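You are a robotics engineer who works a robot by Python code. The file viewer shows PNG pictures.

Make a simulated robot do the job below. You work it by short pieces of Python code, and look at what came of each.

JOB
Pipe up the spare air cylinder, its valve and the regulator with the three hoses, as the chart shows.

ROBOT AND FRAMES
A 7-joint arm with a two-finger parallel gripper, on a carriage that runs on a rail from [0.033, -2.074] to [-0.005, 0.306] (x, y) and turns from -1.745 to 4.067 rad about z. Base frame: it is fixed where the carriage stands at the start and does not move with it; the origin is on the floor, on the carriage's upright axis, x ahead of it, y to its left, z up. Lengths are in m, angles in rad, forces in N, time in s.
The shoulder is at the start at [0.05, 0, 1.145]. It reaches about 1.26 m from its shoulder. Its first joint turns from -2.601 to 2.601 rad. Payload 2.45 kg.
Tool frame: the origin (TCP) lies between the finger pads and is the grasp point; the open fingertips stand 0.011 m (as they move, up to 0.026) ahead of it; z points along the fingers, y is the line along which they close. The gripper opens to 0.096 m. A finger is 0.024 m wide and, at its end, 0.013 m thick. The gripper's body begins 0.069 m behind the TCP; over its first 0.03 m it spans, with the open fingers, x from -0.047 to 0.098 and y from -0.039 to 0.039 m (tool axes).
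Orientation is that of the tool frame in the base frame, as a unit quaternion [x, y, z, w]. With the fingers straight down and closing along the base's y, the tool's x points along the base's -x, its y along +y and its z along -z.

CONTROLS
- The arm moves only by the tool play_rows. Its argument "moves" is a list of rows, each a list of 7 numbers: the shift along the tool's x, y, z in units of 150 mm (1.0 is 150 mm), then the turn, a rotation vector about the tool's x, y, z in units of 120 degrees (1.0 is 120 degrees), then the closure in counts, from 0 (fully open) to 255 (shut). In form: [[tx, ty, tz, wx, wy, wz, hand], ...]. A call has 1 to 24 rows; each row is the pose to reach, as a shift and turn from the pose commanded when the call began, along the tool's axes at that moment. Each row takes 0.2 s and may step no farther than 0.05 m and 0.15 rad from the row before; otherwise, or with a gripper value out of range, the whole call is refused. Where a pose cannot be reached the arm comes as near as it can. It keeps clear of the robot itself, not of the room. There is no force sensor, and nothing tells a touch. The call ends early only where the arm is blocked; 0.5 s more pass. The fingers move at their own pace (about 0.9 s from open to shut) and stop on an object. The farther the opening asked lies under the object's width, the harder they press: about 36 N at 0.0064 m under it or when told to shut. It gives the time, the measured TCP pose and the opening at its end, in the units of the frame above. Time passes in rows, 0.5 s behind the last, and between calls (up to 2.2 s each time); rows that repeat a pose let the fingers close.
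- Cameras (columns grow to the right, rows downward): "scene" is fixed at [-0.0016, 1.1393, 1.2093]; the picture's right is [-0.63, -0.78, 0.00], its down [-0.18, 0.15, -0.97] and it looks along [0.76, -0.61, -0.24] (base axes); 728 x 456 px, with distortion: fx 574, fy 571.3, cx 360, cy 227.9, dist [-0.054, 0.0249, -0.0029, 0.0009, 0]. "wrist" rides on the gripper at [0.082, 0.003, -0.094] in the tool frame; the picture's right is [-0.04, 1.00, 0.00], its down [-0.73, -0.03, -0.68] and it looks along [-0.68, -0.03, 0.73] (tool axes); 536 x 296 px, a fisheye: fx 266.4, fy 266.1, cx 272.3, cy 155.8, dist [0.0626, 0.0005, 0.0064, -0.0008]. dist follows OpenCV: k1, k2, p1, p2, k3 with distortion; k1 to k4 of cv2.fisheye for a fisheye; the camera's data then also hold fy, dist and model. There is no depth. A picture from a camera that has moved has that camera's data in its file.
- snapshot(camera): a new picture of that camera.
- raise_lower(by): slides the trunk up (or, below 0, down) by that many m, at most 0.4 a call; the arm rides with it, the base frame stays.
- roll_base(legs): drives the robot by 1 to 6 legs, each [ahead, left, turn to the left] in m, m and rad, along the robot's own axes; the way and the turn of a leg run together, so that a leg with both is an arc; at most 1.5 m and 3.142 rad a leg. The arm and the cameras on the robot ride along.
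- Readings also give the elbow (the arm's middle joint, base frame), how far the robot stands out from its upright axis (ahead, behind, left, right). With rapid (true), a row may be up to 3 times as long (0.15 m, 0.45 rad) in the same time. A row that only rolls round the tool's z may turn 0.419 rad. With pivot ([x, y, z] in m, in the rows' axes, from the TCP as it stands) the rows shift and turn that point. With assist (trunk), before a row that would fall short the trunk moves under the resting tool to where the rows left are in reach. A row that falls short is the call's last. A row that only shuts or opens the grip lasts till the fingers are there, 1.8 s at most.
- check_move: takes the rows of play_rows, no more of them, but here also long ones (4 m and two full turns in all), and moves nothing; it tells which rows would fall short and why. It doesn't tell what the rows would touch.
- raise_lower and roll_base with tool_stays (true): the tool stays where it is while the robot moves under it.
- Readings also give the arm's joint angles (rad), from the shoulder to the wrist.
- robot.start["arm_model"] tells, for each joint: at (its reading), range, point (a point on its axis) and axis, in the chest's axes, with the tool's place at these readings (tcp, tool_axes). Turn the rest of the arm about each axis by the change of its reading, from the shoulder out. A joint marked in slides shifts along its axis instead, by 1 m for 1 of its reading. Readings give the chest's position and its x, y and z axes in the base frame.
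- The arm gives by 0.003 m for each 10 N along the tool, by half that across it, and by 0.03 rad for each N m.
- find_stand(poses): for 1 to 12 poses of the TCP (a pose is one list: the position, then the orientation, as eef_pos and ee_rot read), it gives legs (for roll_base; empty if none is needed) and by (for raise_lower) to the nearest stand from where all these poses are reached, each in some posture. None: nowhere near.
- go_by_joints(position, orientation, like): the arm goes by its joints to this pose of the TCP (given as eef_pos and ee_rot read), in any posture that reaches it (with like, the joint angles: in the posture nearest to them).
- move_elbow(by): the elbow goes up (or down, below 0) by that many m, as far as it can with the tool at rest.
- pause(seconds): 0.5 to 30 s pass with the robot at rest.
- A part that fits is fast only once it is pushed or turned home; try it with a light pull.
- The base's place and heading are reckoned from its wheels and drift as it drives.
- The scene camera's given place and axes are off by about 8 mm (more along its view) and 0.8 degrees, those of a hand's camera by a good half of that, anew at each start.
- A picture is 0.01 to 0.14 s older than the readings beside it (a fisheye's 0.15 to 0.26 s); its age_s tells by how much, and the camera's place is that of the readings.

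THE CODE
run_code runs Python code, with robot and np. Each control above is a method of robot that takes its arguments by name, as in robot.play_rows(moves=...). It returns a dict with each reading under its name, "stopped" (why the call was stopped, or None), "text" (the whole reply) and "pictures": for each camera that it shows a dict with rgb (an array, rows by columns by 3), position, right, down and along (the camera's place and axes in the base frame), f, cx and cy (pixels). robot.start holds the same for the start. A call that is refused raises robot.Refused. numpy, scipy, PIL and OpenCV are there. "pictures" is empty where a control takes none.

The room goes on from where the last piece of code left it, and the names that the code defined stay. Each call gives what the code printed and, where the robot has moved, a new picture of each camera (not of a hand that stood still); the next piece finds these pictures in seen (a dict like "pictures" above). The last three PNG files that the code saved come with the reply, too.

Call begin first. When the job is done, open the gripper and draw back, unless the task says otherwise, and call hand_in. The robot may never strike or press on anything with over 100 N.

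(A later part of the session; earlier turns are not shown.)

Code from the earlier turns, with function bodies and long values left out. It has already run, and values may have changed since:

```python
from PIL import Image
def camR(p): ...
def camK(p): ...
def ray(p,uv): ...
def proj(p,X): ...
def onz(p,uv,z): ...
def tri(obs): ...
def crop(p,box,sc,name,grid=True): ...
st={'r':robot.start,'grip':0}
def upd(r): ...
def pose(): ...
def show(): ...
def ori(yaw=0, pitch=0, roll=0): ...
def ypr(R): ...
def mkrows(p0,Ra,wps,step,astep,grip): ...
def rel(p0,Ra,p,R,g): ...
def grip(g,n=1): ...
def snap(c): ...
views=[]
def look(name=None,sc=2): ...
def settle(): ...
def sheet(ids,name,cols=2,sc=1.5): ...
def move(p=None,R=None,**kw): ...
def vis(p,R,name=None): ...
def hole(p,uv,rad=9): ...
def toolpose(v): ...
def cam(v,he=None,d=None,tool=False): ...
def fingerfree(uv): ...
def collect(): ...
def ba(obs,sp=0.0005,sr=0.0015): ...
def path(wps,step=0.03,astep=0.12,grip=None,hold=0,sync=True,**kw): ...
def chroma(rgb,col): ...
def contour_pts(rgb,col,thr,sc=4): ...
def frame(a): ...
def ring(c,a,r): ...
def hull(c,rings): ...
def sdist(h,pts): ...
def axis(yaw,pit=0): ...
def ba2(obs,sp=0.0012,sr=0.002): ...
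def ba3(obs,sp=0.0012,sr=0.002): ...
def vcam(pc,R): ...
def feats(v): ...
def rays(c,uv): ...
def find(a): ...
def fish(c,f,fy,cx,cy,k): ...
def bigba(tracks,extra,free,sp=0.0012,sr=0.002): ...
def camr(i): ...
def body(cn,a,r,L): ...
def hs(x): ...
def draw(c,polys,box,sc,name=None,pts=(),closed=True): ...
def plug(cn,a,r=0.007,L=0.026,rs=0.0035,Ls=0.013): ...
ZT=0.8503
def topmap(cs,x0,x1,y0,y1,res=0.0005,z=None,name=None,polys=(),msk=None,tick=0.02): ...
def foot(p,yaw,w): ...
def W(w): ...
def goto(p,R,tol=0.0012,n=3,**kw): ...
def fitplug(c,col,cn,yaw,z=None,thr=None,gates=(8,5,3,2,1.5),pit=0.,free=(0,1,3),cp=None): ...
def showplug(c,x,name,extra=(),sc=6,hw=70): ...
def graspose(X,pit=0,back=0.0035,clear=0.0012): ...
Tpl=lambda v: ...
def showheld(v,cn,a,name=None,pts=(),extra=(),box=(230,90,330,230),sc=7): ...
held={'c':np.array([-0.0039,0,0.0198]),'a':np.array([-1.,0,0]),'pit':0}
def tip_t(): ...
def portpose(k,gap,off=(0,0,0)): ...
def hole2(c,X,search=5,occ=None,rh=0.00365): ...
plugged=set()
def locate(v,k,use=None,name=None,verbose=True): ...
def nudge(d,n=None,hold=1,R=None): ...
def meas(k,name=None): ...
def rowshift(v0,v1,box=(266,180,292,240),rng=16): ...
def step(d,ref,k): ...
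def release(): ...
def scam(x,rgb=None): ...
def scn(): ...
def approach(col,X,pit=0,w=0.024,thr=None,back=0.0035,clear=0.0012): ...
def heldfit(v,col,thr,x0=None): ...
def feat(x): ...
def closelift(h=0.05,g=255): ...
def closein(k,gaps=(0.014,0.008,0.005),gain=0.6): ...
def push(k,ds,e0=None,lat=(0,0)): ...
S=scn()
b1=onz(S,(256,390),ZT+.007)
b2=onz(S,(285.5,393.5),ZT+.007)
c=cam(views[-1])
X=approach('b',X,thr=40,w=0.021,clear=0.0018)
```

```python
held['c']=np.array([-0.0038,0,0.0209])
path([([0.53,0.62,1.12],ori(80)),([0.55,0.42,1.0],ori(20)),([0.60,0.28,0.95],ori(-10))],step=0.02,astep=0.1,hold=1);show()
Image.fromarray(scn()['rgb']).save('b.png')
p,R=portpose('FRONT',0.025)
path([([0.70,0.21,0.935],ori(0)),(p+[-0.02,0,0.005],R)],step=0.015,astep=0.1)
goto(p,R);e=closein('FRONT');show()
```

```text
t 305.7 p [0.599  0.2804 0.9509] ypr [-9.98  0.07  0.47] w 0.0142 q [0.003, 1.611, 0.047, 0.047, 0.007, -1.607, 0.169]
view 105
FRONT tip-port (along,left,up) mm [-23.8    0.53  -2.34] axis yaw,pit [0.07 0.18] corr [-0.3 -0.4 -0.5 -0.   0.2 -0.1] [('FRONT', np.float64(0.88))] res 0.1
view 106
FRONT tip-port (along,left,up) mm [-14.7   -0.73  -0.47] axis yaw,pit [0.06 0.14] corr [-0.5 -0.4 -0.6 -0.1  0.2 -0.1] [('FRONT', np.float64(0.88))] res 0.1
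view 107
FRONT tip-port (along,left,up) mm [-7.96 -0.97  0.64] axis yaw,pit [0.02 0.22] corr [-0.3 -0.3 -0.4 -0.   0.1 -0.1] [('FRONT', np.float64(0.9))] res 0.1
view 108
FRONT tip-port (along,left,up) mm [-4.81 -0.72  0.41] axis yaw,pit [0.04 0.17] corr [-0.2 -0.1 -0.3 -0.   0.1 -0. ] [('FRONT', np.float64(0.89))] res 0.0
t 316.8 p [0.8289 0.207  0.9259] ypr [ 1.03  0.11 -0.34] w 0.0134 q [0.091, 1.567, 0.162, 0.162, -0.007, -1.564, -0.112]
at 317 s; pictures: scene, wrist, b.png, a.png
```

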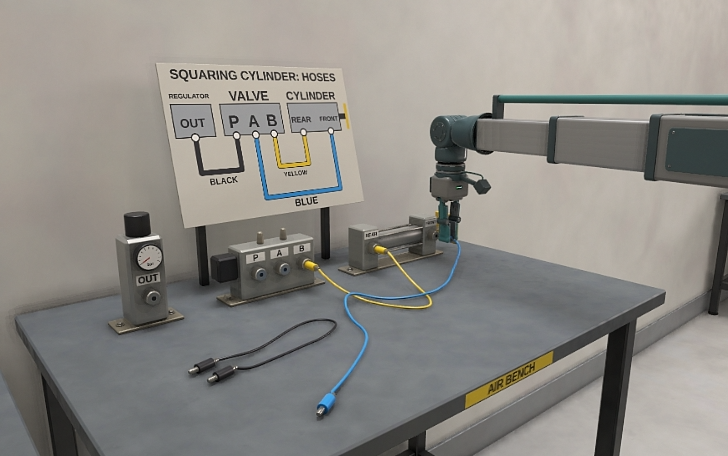

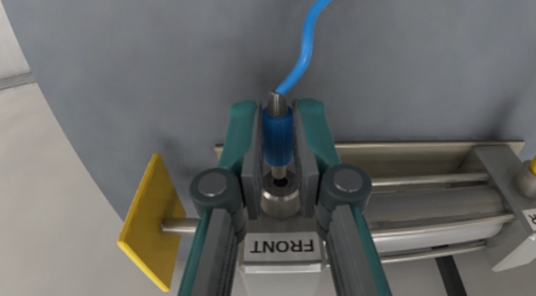

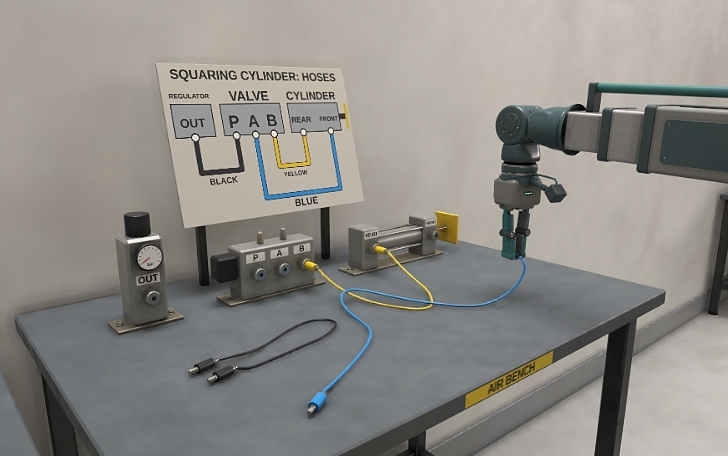

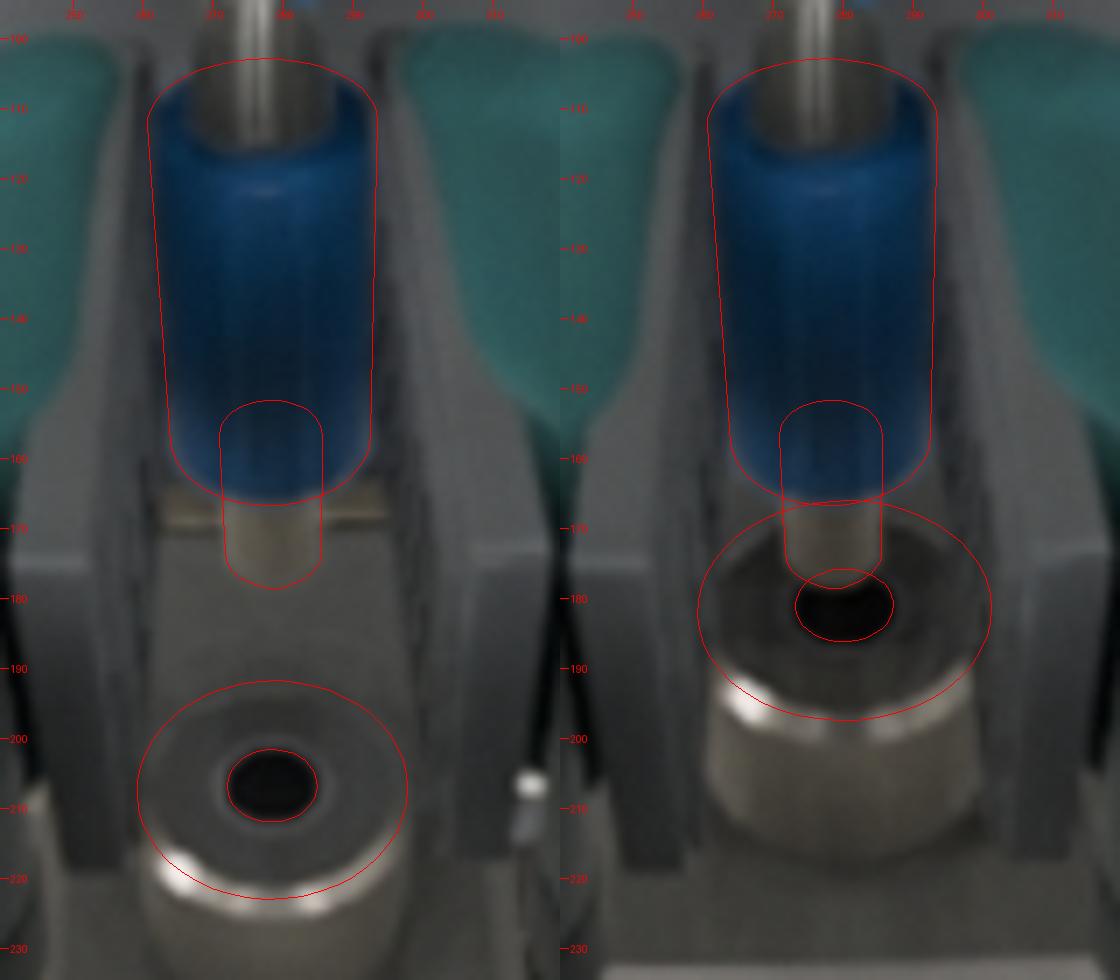

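```python
st['cmd']=e[0];e=push('FRONT',[0.0035,0.004],lat=(-e[1]*.7,-e[2]*.5))
```

```text
view 109
cmd depth -1.3 est [-2.3 -0.1 -0.1] [ 1.03  0.11 -0.34] chest 0.0 plug px [0. 0. 1.] port px [-1.125 -2.     0.98 ] w 0.0134
view 110
cmd depth 2.7 est [1.3 0.9 1.3] [ 0.92  0.11 -0.57] chest 0.0003 plug px [0. 0. 1.] port px [-1.375 -8.625  0.95 ] w 0.0134
at 320 s; pictures: scene, wrist, a.png
```

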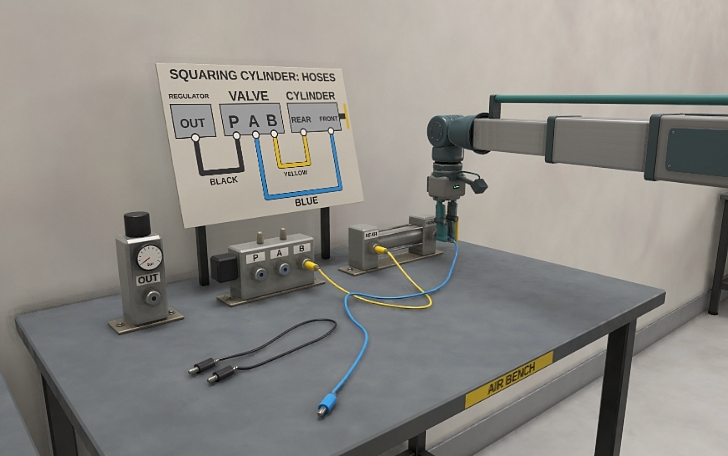

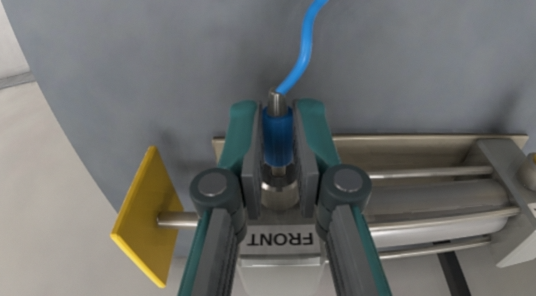

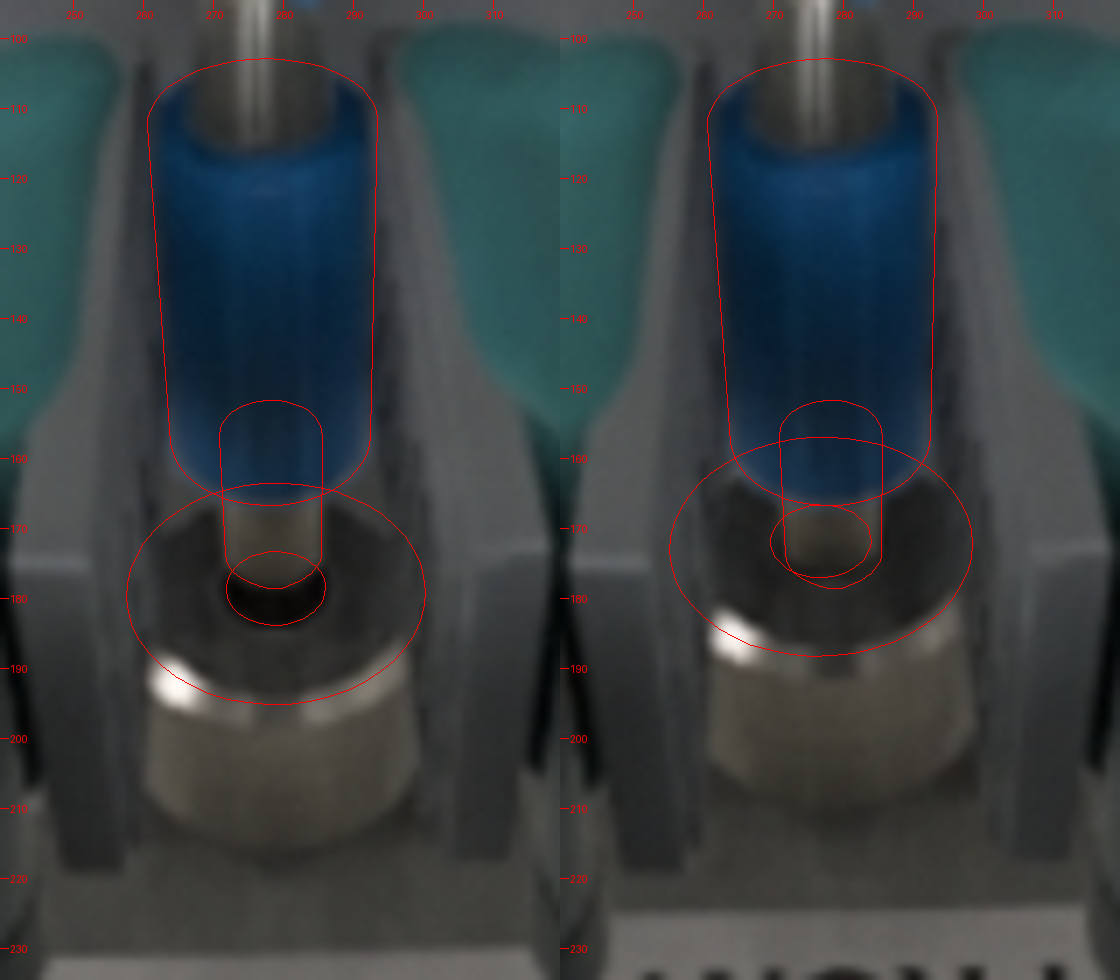

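```python
e=push('FRONT',[0.005,0.004,0.0035])
```

```text
view 111
cmd depth 7.7 est [6.  0.5 1.5] [ 0.92 -0.   -0.57] chest 0.0005 plug px [0.    0.125 1.   ] port px [ 0.    -4.625  0.98 ] w 0.0134
view 112
cmd depth 11.7 est [ 7.3 -0.3  0.9] [ 0.92 -0.35 -0.46] chest 0.001 plug px [0. 0. 1.] port px [ 0.   -6.25  0.97] w 0.0134
view 113
cmd depth 15.2 est [10.3 -0.4  1.8] [ 1.03 -0.35 -0.68] chest 0.0008 plug px [ 0.   -0.25  0.99] port px [-0.125 -9.5    0.95 ] w 0.0134
at 324 s; pictures: scene, wrist, a.png
```

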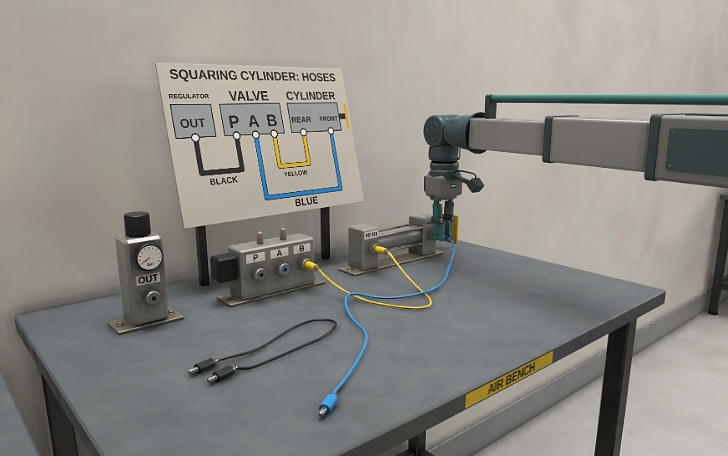

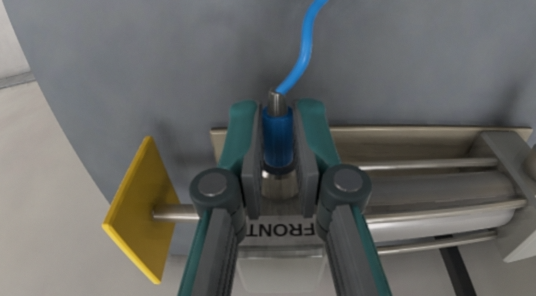

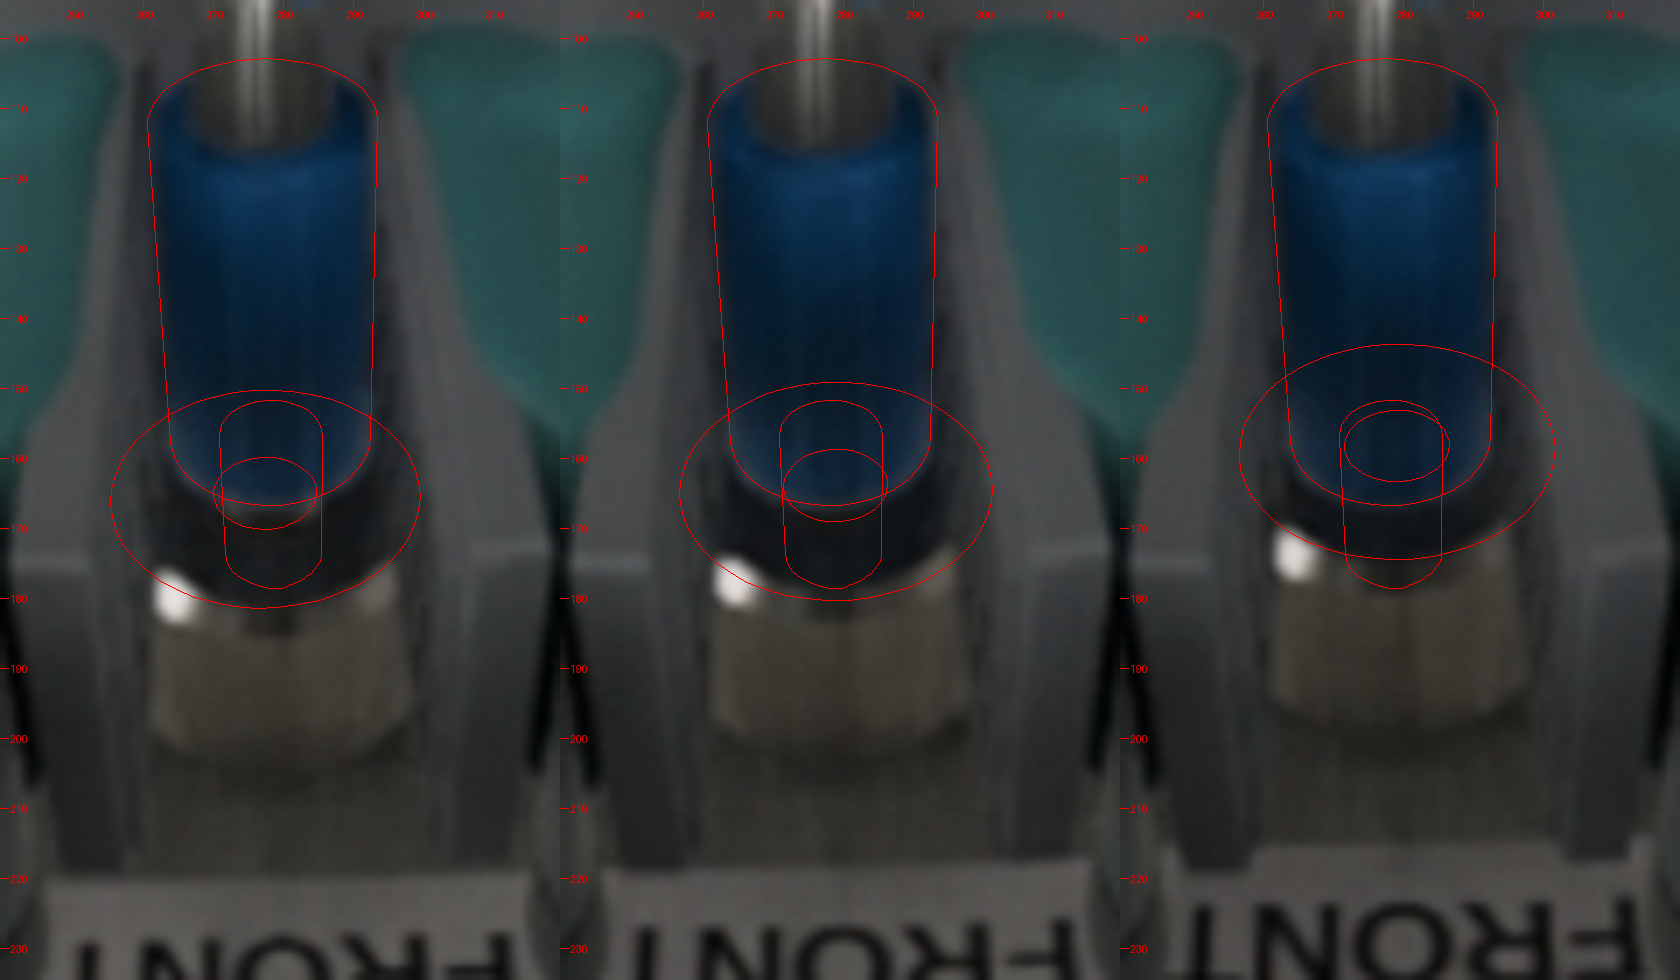

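```python
e=push('FRONT',[0.0025,0.0018,-0.0075,-0.003,0.0035])
```

```text
view 114
cmd depth 17.7 est [12.2  0.5  1.3] [ 1.14 -0.46 -0.45] chest 0.0011 plug px [0.   0.25 1.  ] port px [ 0.   -2.25  0.99] w 0.0134
view 115
cmd depth 19.5 est [13.1 -0.1  1.8] [ 1.14 -0.58 -0.45] chest 0.0014 plug px [0. 0. 1.] port px [ 0.    -2.375  0.99 ] w 0.0134
view 116
cmd depth 12.0 est [11.7  0.4  1.3] [ 1.03  0.23 -0.46] chest 0.0003 plug px [0.    0.375 1.   ] port px [ 0.    -2.125  0.99 ] w 0.0134
view 117
cmd depth 9.0 est [12.5  0.4  1.3] [ 0.92  0.8  -0.58] chest -0.0001 plug px [0.125 0.5   0.99 ] port px [-0.125 -2.     0.99 ] w 0.0134
view 118
cmd depth 12.5 est [12.4 -0.3  2.1] [ 1.03  0.34 -0.46] chest 0.0003 plug px [0.   0.25 0.99] port px [-0.125 -2.125  0.99 ] w 0.0134
at 331 s; pictures: scene, wrist, a.png
```

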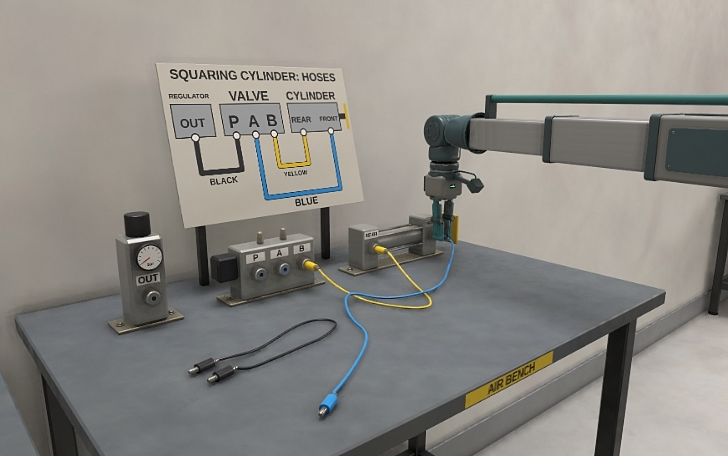

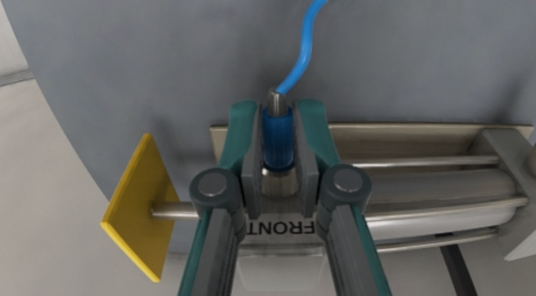

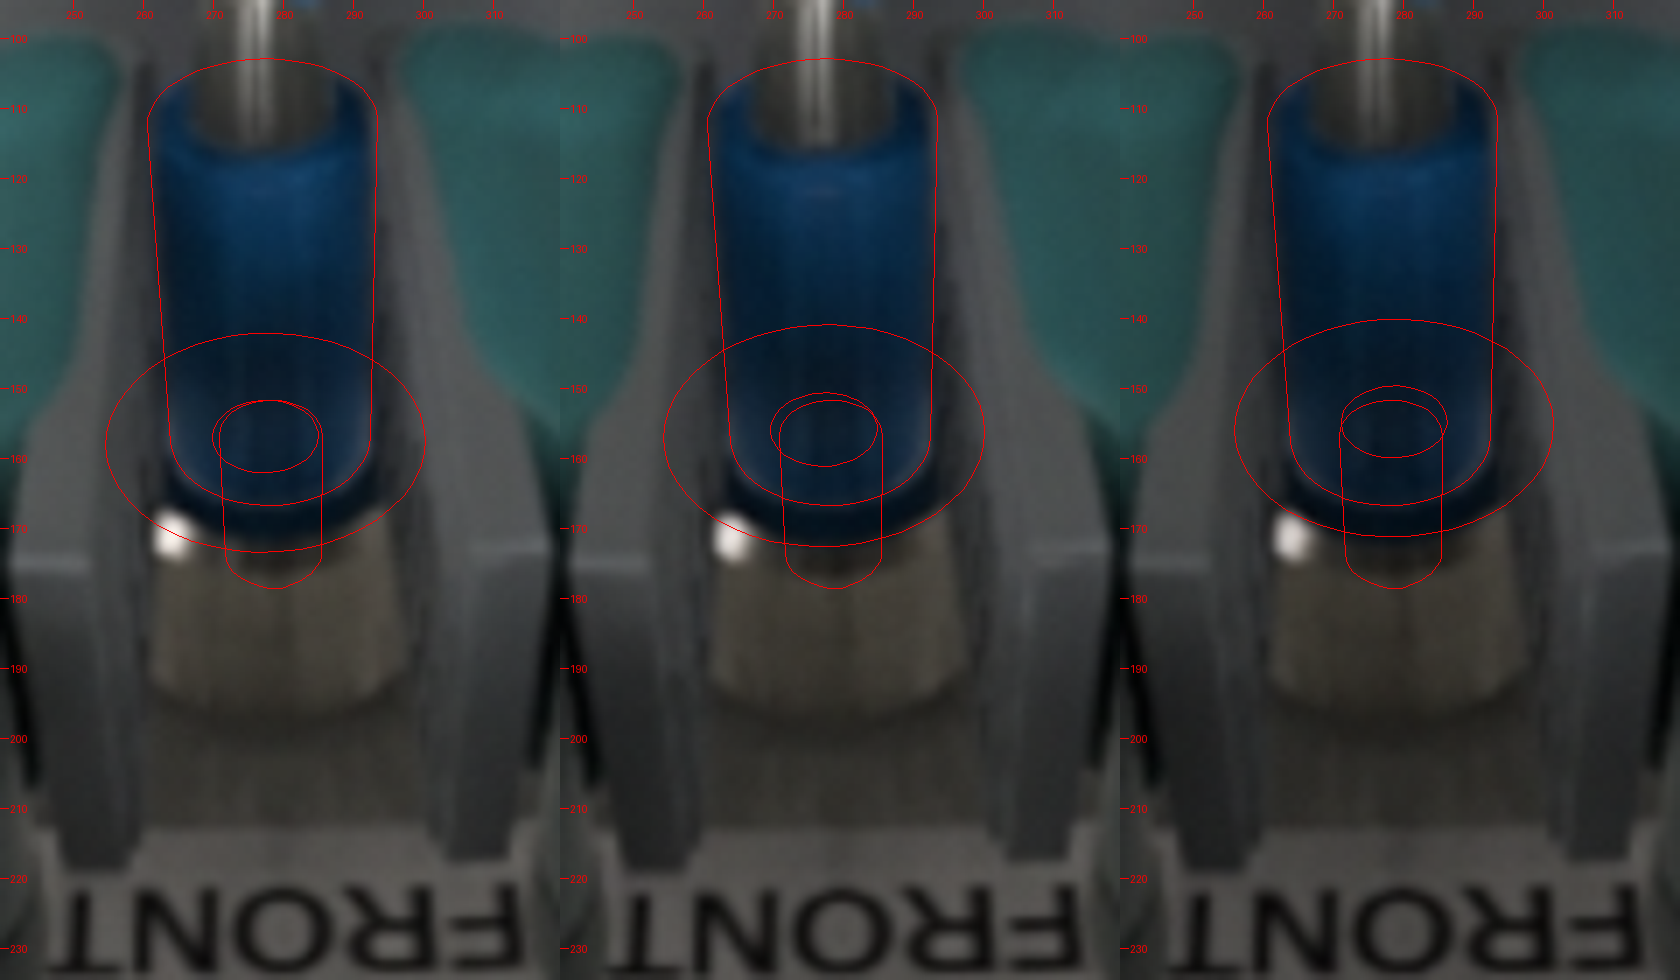

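```python
release();plugged.add('FRONT');grip(W(0.06))
S=scn();b2=onz(S,(328,403),ZT+.007);print(b2);topmap([S],0.40,0.9,0.15,0.95,0.0007,name='b.png',tick=0.05)
path([([0.68,0.4,1.0],ori(40)),([0.56,0.70,0.98],ori(110))]);vis([b2[0]+0.004,b2[1]-0.004,0.91],ori(135),'a.png');show()
c=cam(views[-1])
```

```text
[0.486  0.7852 0.8573]
[0.49   0.7812 0.91  ] [135.  -0.   0.] err [ 2.93 -2.96  1.6  -0.17  0.19  0.08]
view 119
t 341.8 p [0.4928 0.7783 0.9115] ypr [135.08   0.12   0.3 ] w 0.0595 q [-0.84, 1.545, 0.105, 0.105, 0.003, -1.548, -1.52]
at 342 s; pictures: scene, wrist, b.png, a.png
```

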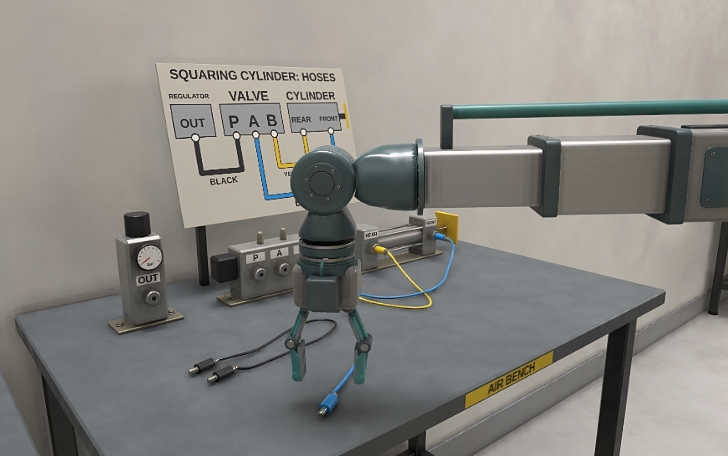

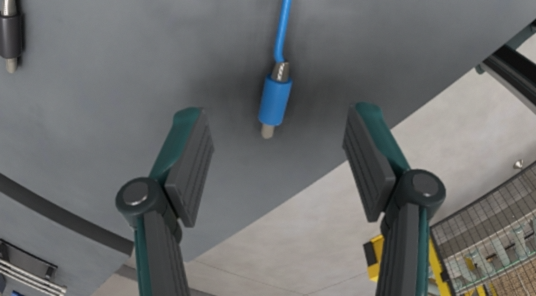

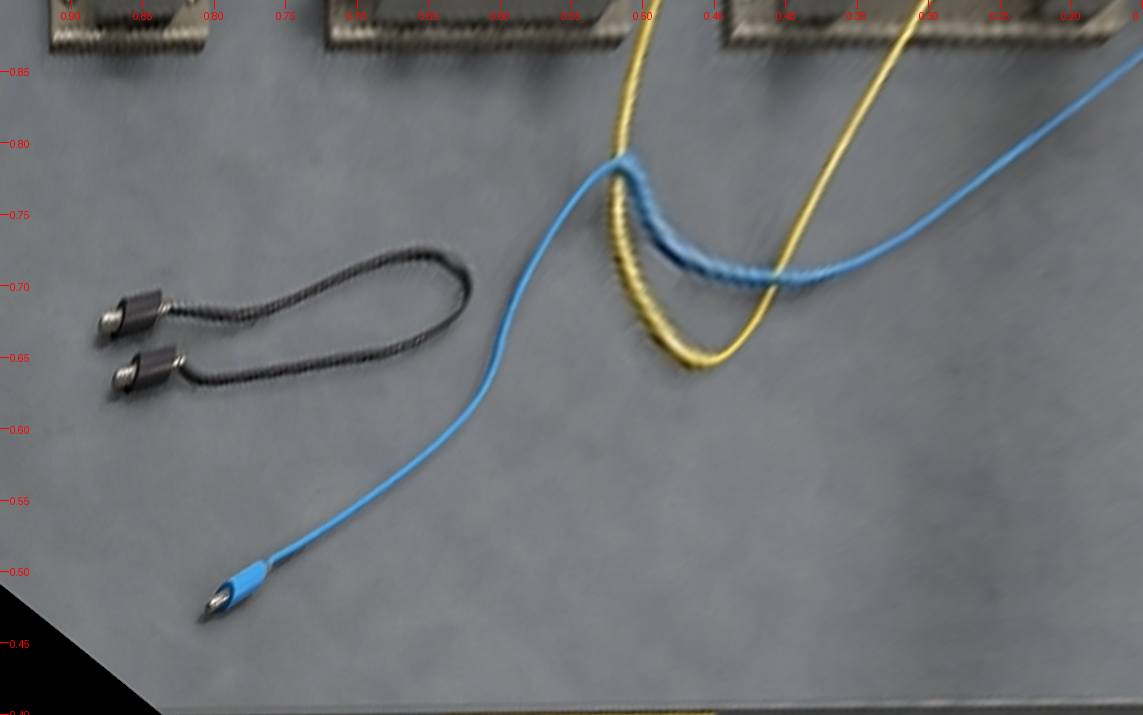

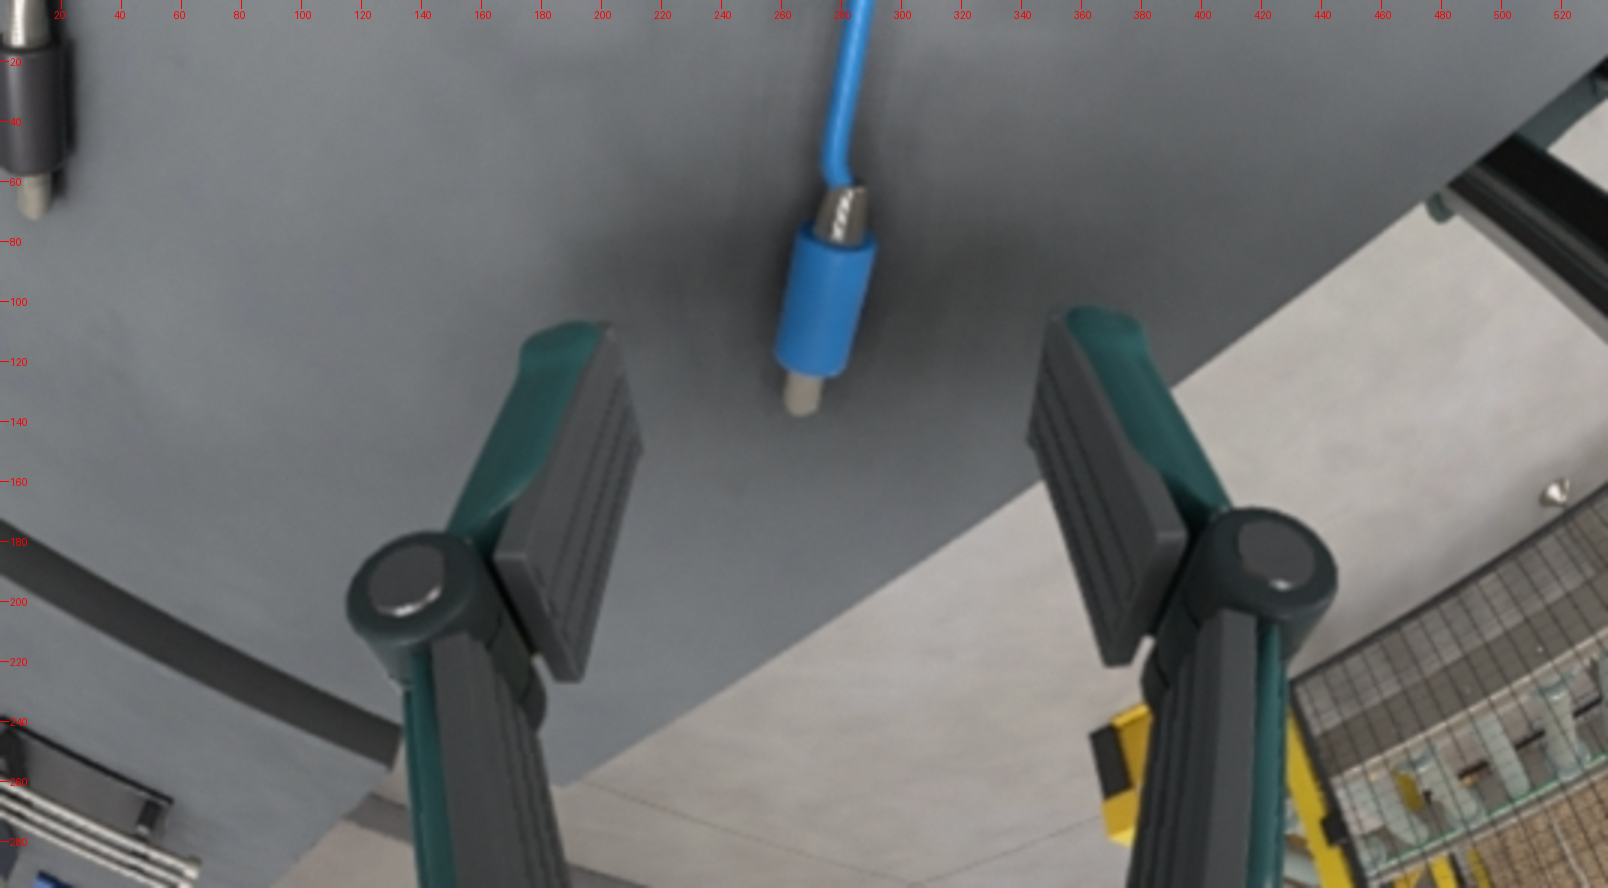

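```python
X=fitplug(c,'b',onz(c,(274,100),ZT+.007),123,thr=45)
X=approach('b',X,thr=40,w=0.021,clear=0.0018)
closelift()
```

```text
fit [0.4892 0.7818 0.8573] [122.4457   0.    ] n 73 rms 0.24
view 120
fit [0.4892 0.7826 0.8573] [122.2279   0.    ] n 78 rms 0.21
t 345.6 p [0.4904 0.7776 0.8964] ypr [122.51   0.17  -0.3 ] w 0.0205 q [-0.84, 1.524, 0.103, 0.103, 0.0, -1.517, -1.3]
view 121
t 348.4 p [0.4901 0.7789 0.8784] ypr [122.     0.04   0.16] w 0.0205 q [-0.841, 1.496, 0.105, 0.105, 0.0, -1.499, -1.288]
fit [0.4892 0.7816 0.8573] [121.4801   0.    ] n 84 rms 0.36
in tool [-0.0032 -0.0012  0.0208] [-1.     -0.008  -0.0004]
t 350.0 p [0.4901 0.7789 0.8783] ypr [122.     0.04   0.16] w 0.0137 q [-0.841, 1.496, 0.105, 0.105, 0.0, -1.499, -1.288]
view 122
t 351.6 p [0.4895 0.7788 0.8859] ypr [122.51   0.15   0.21] w 0.0137 q [-0.843, 1.508, 0.105, 0.105, 0.0, -1.511, -1.295]
view 123
t 353.8 p [0.4886 0.7807 0.9295] ypr [122.     0.11  -0.2 ] w 0.0137 q [-0.843, 1.571, 0.103, 0.103, 0.0, -1.564, -1.286]
view 124
at 354 s; pictures: scene, wrist, a.png, b.png
```

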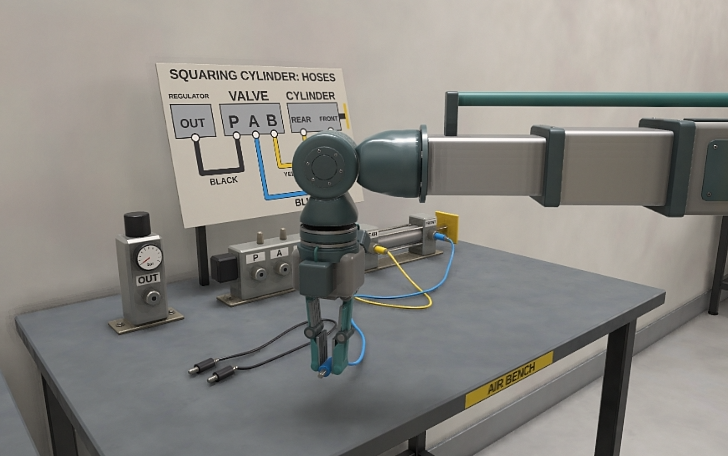

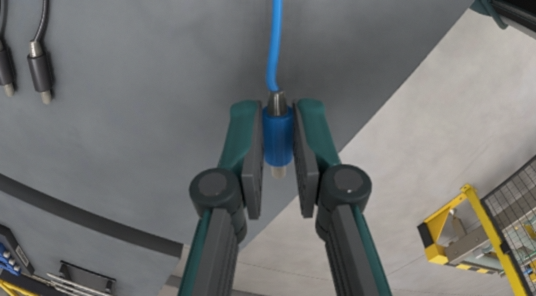

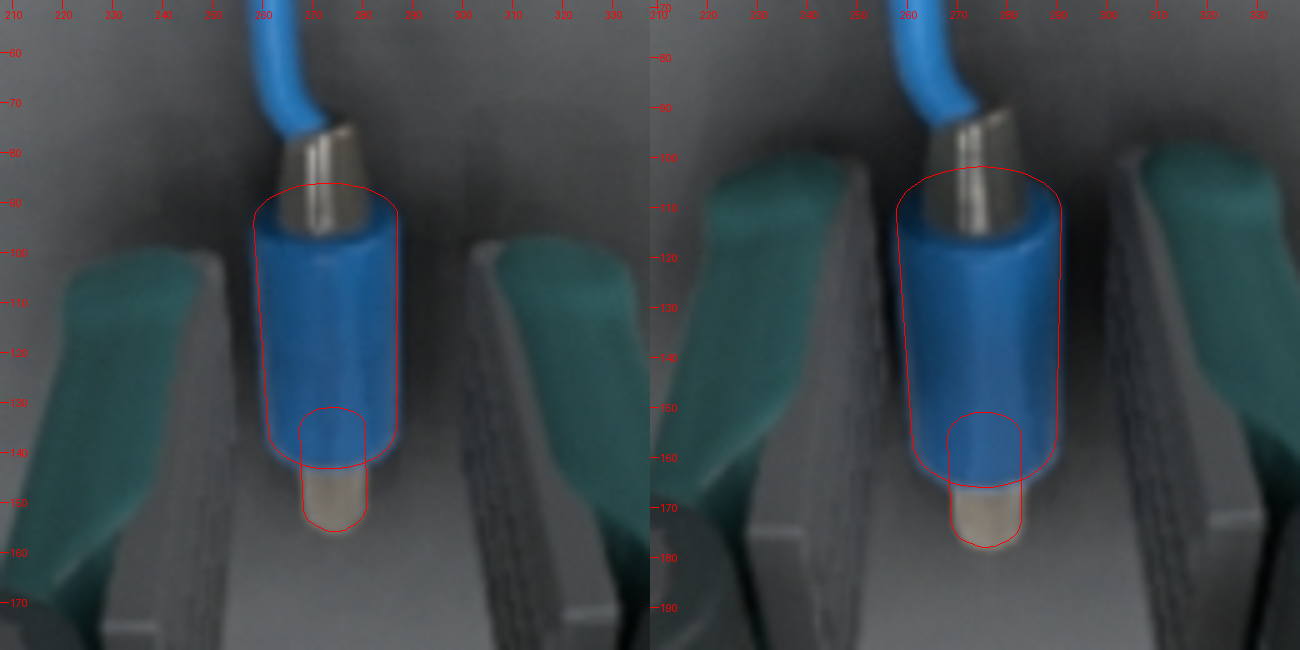

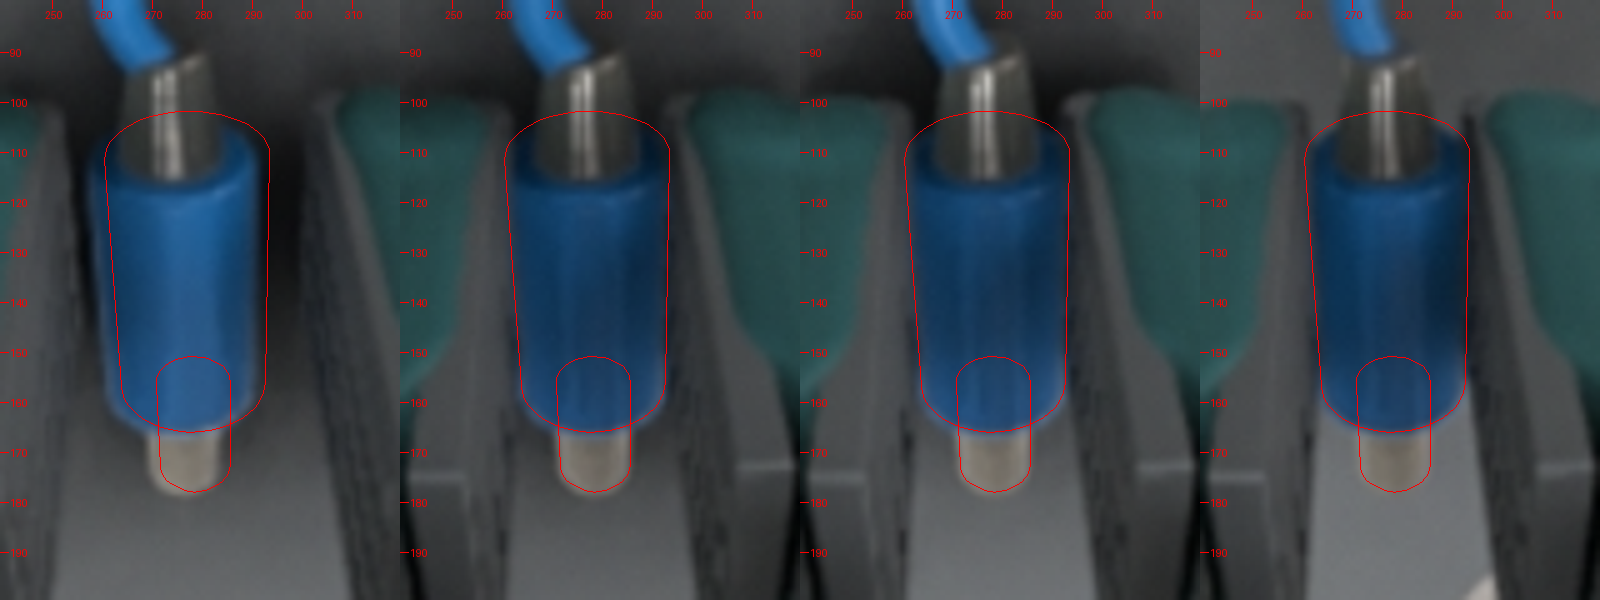

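```python
held['c']+=[-0.0004,0,0]
path([([0.50,0.62,0.97],ori(80)),([0.56,0.56,0.96],ori(30)),([0.68,0.60,0.945],ori(5))],step=0.015,astep=0.1)
p,R=portpose('A',0.025)
path([(p+[-0.02,0,0.005],R)],step=0.015,astep=0.1)
goto(p,R);e=closein('A');show()
```

```text
view 125
A tip-port (along,left,up) mm [-26.13   0.05  -0.91] axis yaw,pit [ 0.04 -0.01] corr [-0.1  0.6 -0.1  0.1  0.   0.2] [('A', np.float64(0.85))] res 0.1
view 126
A tip-port (along,left,up) mm [-14.2   -0.29  -0.2 ] axis yaw,pit [0.07 0.02] corr [-0.4  0.3 -0.5  0.   0.2  0.1] [('A', np.float64(0.86))] res 0.1
view 127
A tip-port (along,left,up) mm [-7.06  0.64  0.02] axis yaw,pit [-0.03 -0.02] corr [-0.2 -0.1 -0.2 -0.   0.1 -0. ] [('A', np.float64(0.88))] res 0.0
view 128
A tip-port (along,left,up) mm [-5.09  0.08 -0.71] axis yaw,pit [-0.02  0.02] corr [ 0.1 -0.1  0.1 -0.  -0.  -0. ] [('A', np.float64(0.88))] res 0.0
t 369.8 p [0.8209 0.6142 0.9249] ypr [ 1.03 -0.    0.  ] w 0.0133 q [-0.405, 1.566, 0.192, 0.192, 0.0, -1.567, 0.386]
at 370 s; pictures: scene, wrist, a.png
```

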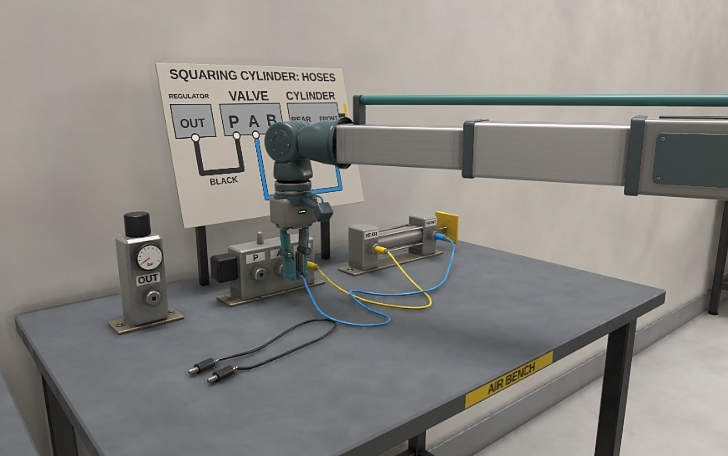

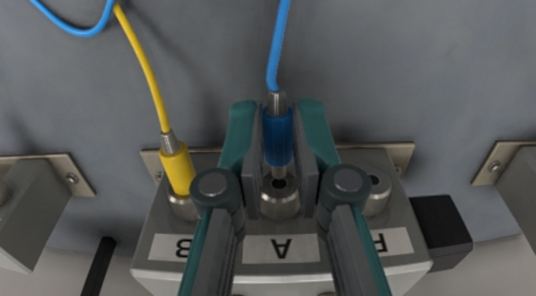

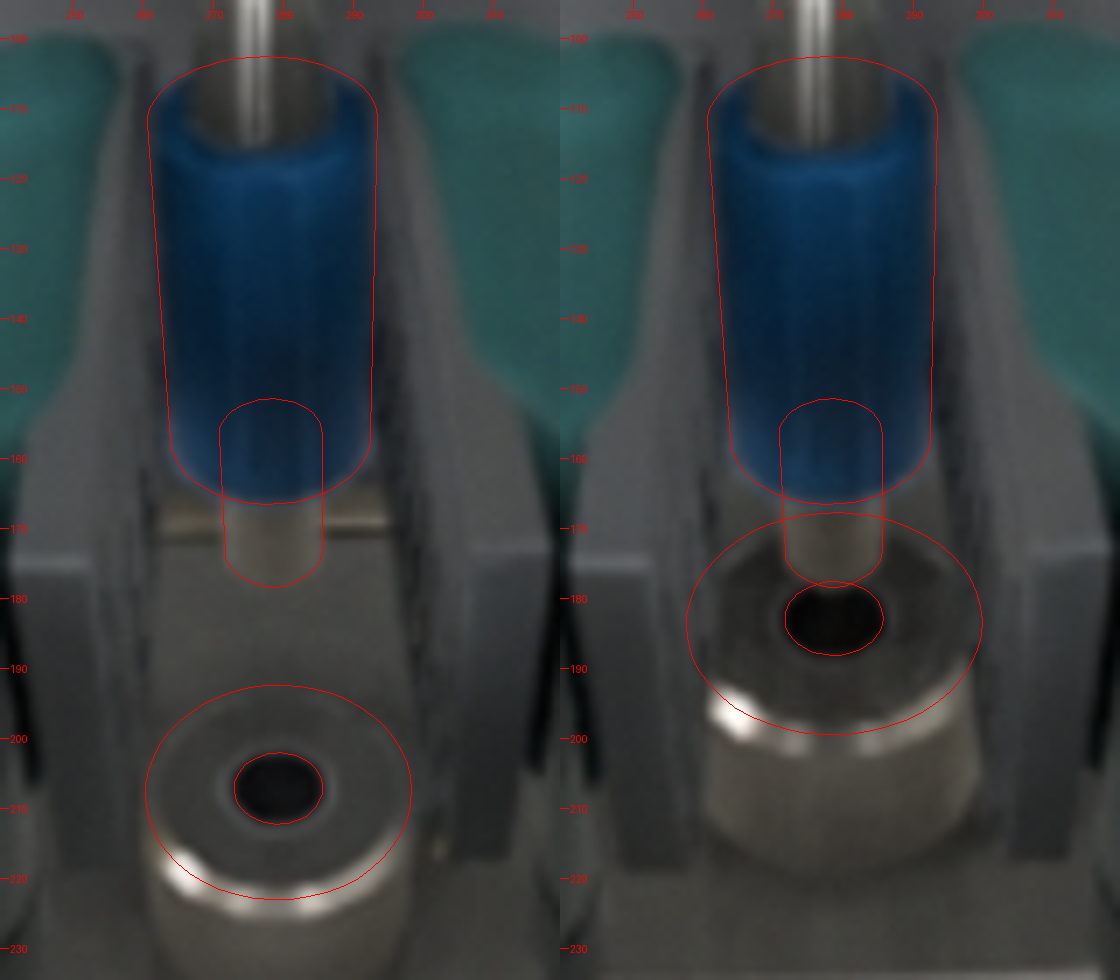

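```python
st['cmd']=e[0];e=push('A',[0.0038,0.004],lat=(0,0.001))
```

```text
view 129
cmd depth -1.3 est [-0.5  0.4  1.4] [ 1.03 -0.    0.  ] chest 0.0 plug px [0. 0. 1.] port px [-0.5   -7.875  0.96 ] w 0.0133
view 130
cmd depth 2.7 est [2.4 0.5 0.7] [ 1.15 -0.23 -0.11] chest 0.0001 plug px [ 0.    -0.125  1.   ] port px [  0.25  -10.625   0.9  ] w 0.0133
at 373 s; pictures: scene, wrist, a.png
```

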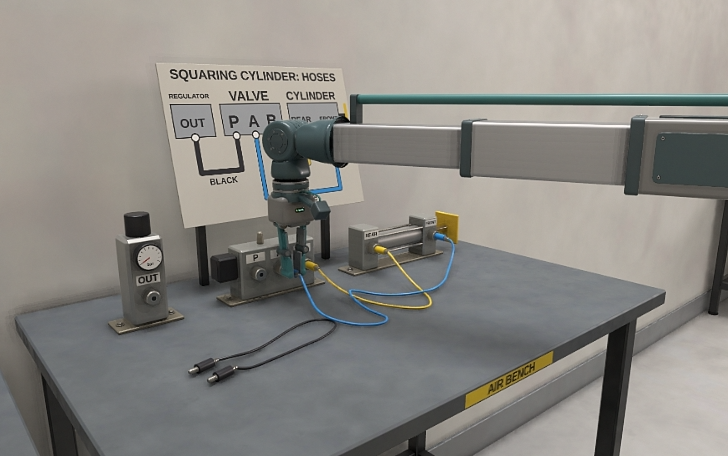

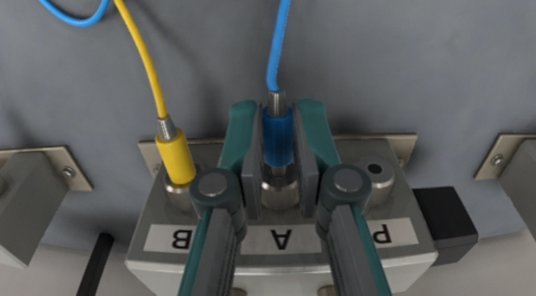

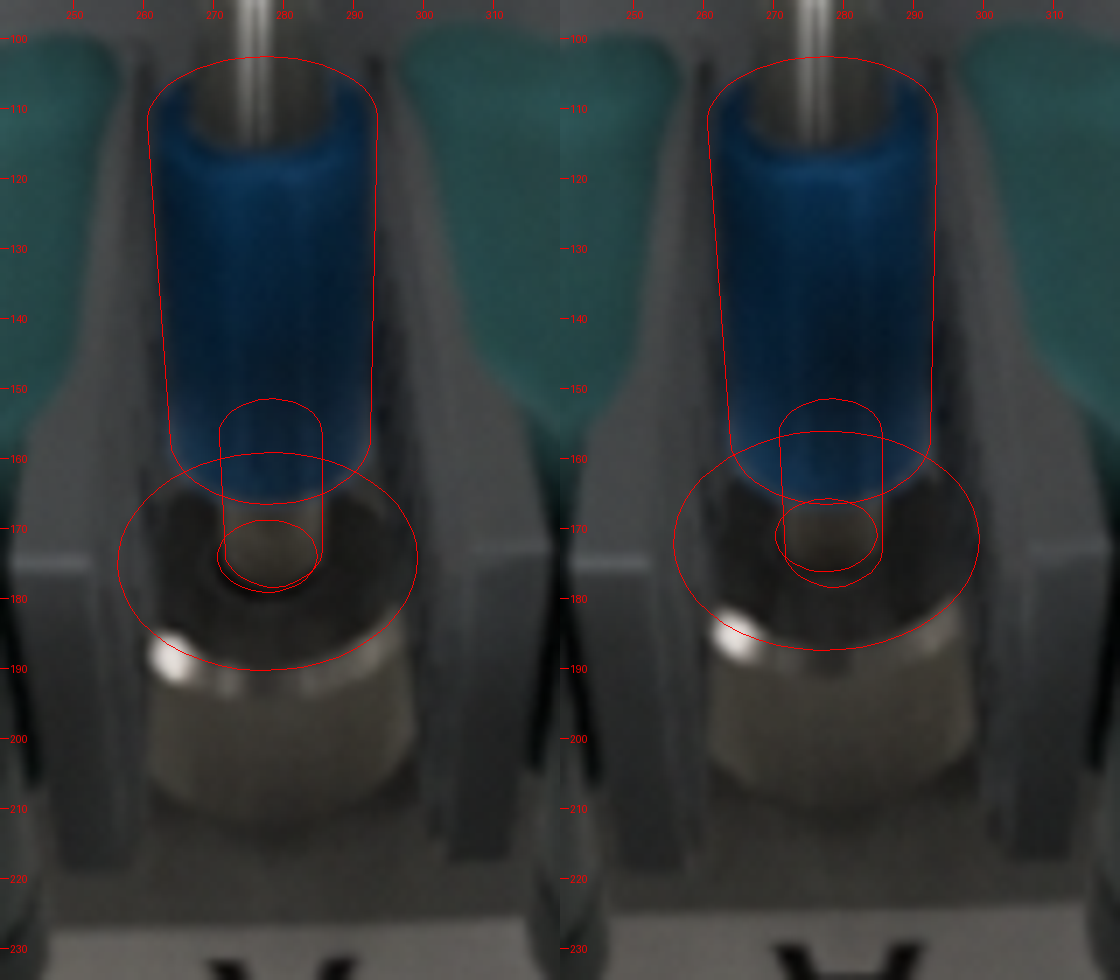

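```python
e=push('A',[0.005],lat=(0,-0.0005))
if e[0]>0.0045: e=push('A',[0.004,0.0035,0.002])
```

```text
view 131
cmd depth 7.7 est [6.3 0.2 0.5] [ 1.15 -0.12 -0.11] chest 0.0004 plug px [0. 0. 1.] port px [ 0.    -3.625  0.99 ] w 0.0133
view 132
cmd depth 11.7 est [7.5 0.3 0.8] [ 1.26 -0.46  0.01] chest 0.0005 plug px [0.   0.   0.99] port px [ 0.    -1.625  0.99 ] w 0.0133
view 133
cmd depth 15.2 est [8.8 0.4 1.2] [ 1.03 -0.92  0.01] chest 0.0009 plug px [ 0.    -0.125  0.99 ] port px [-0.125 -3.375  0.99 ] w 0.0133
view 134
cmd depth 17.2 est [11.9  0.   0.2] [ 1.03 -0.8   0.01] chest 0.0006 plug px [ 0.    -0.125  0.99 ] port px [-0.125 -6.75   0.98 ] w 0.0133
at 378 s; pictures: scene, wrist, a.png
```

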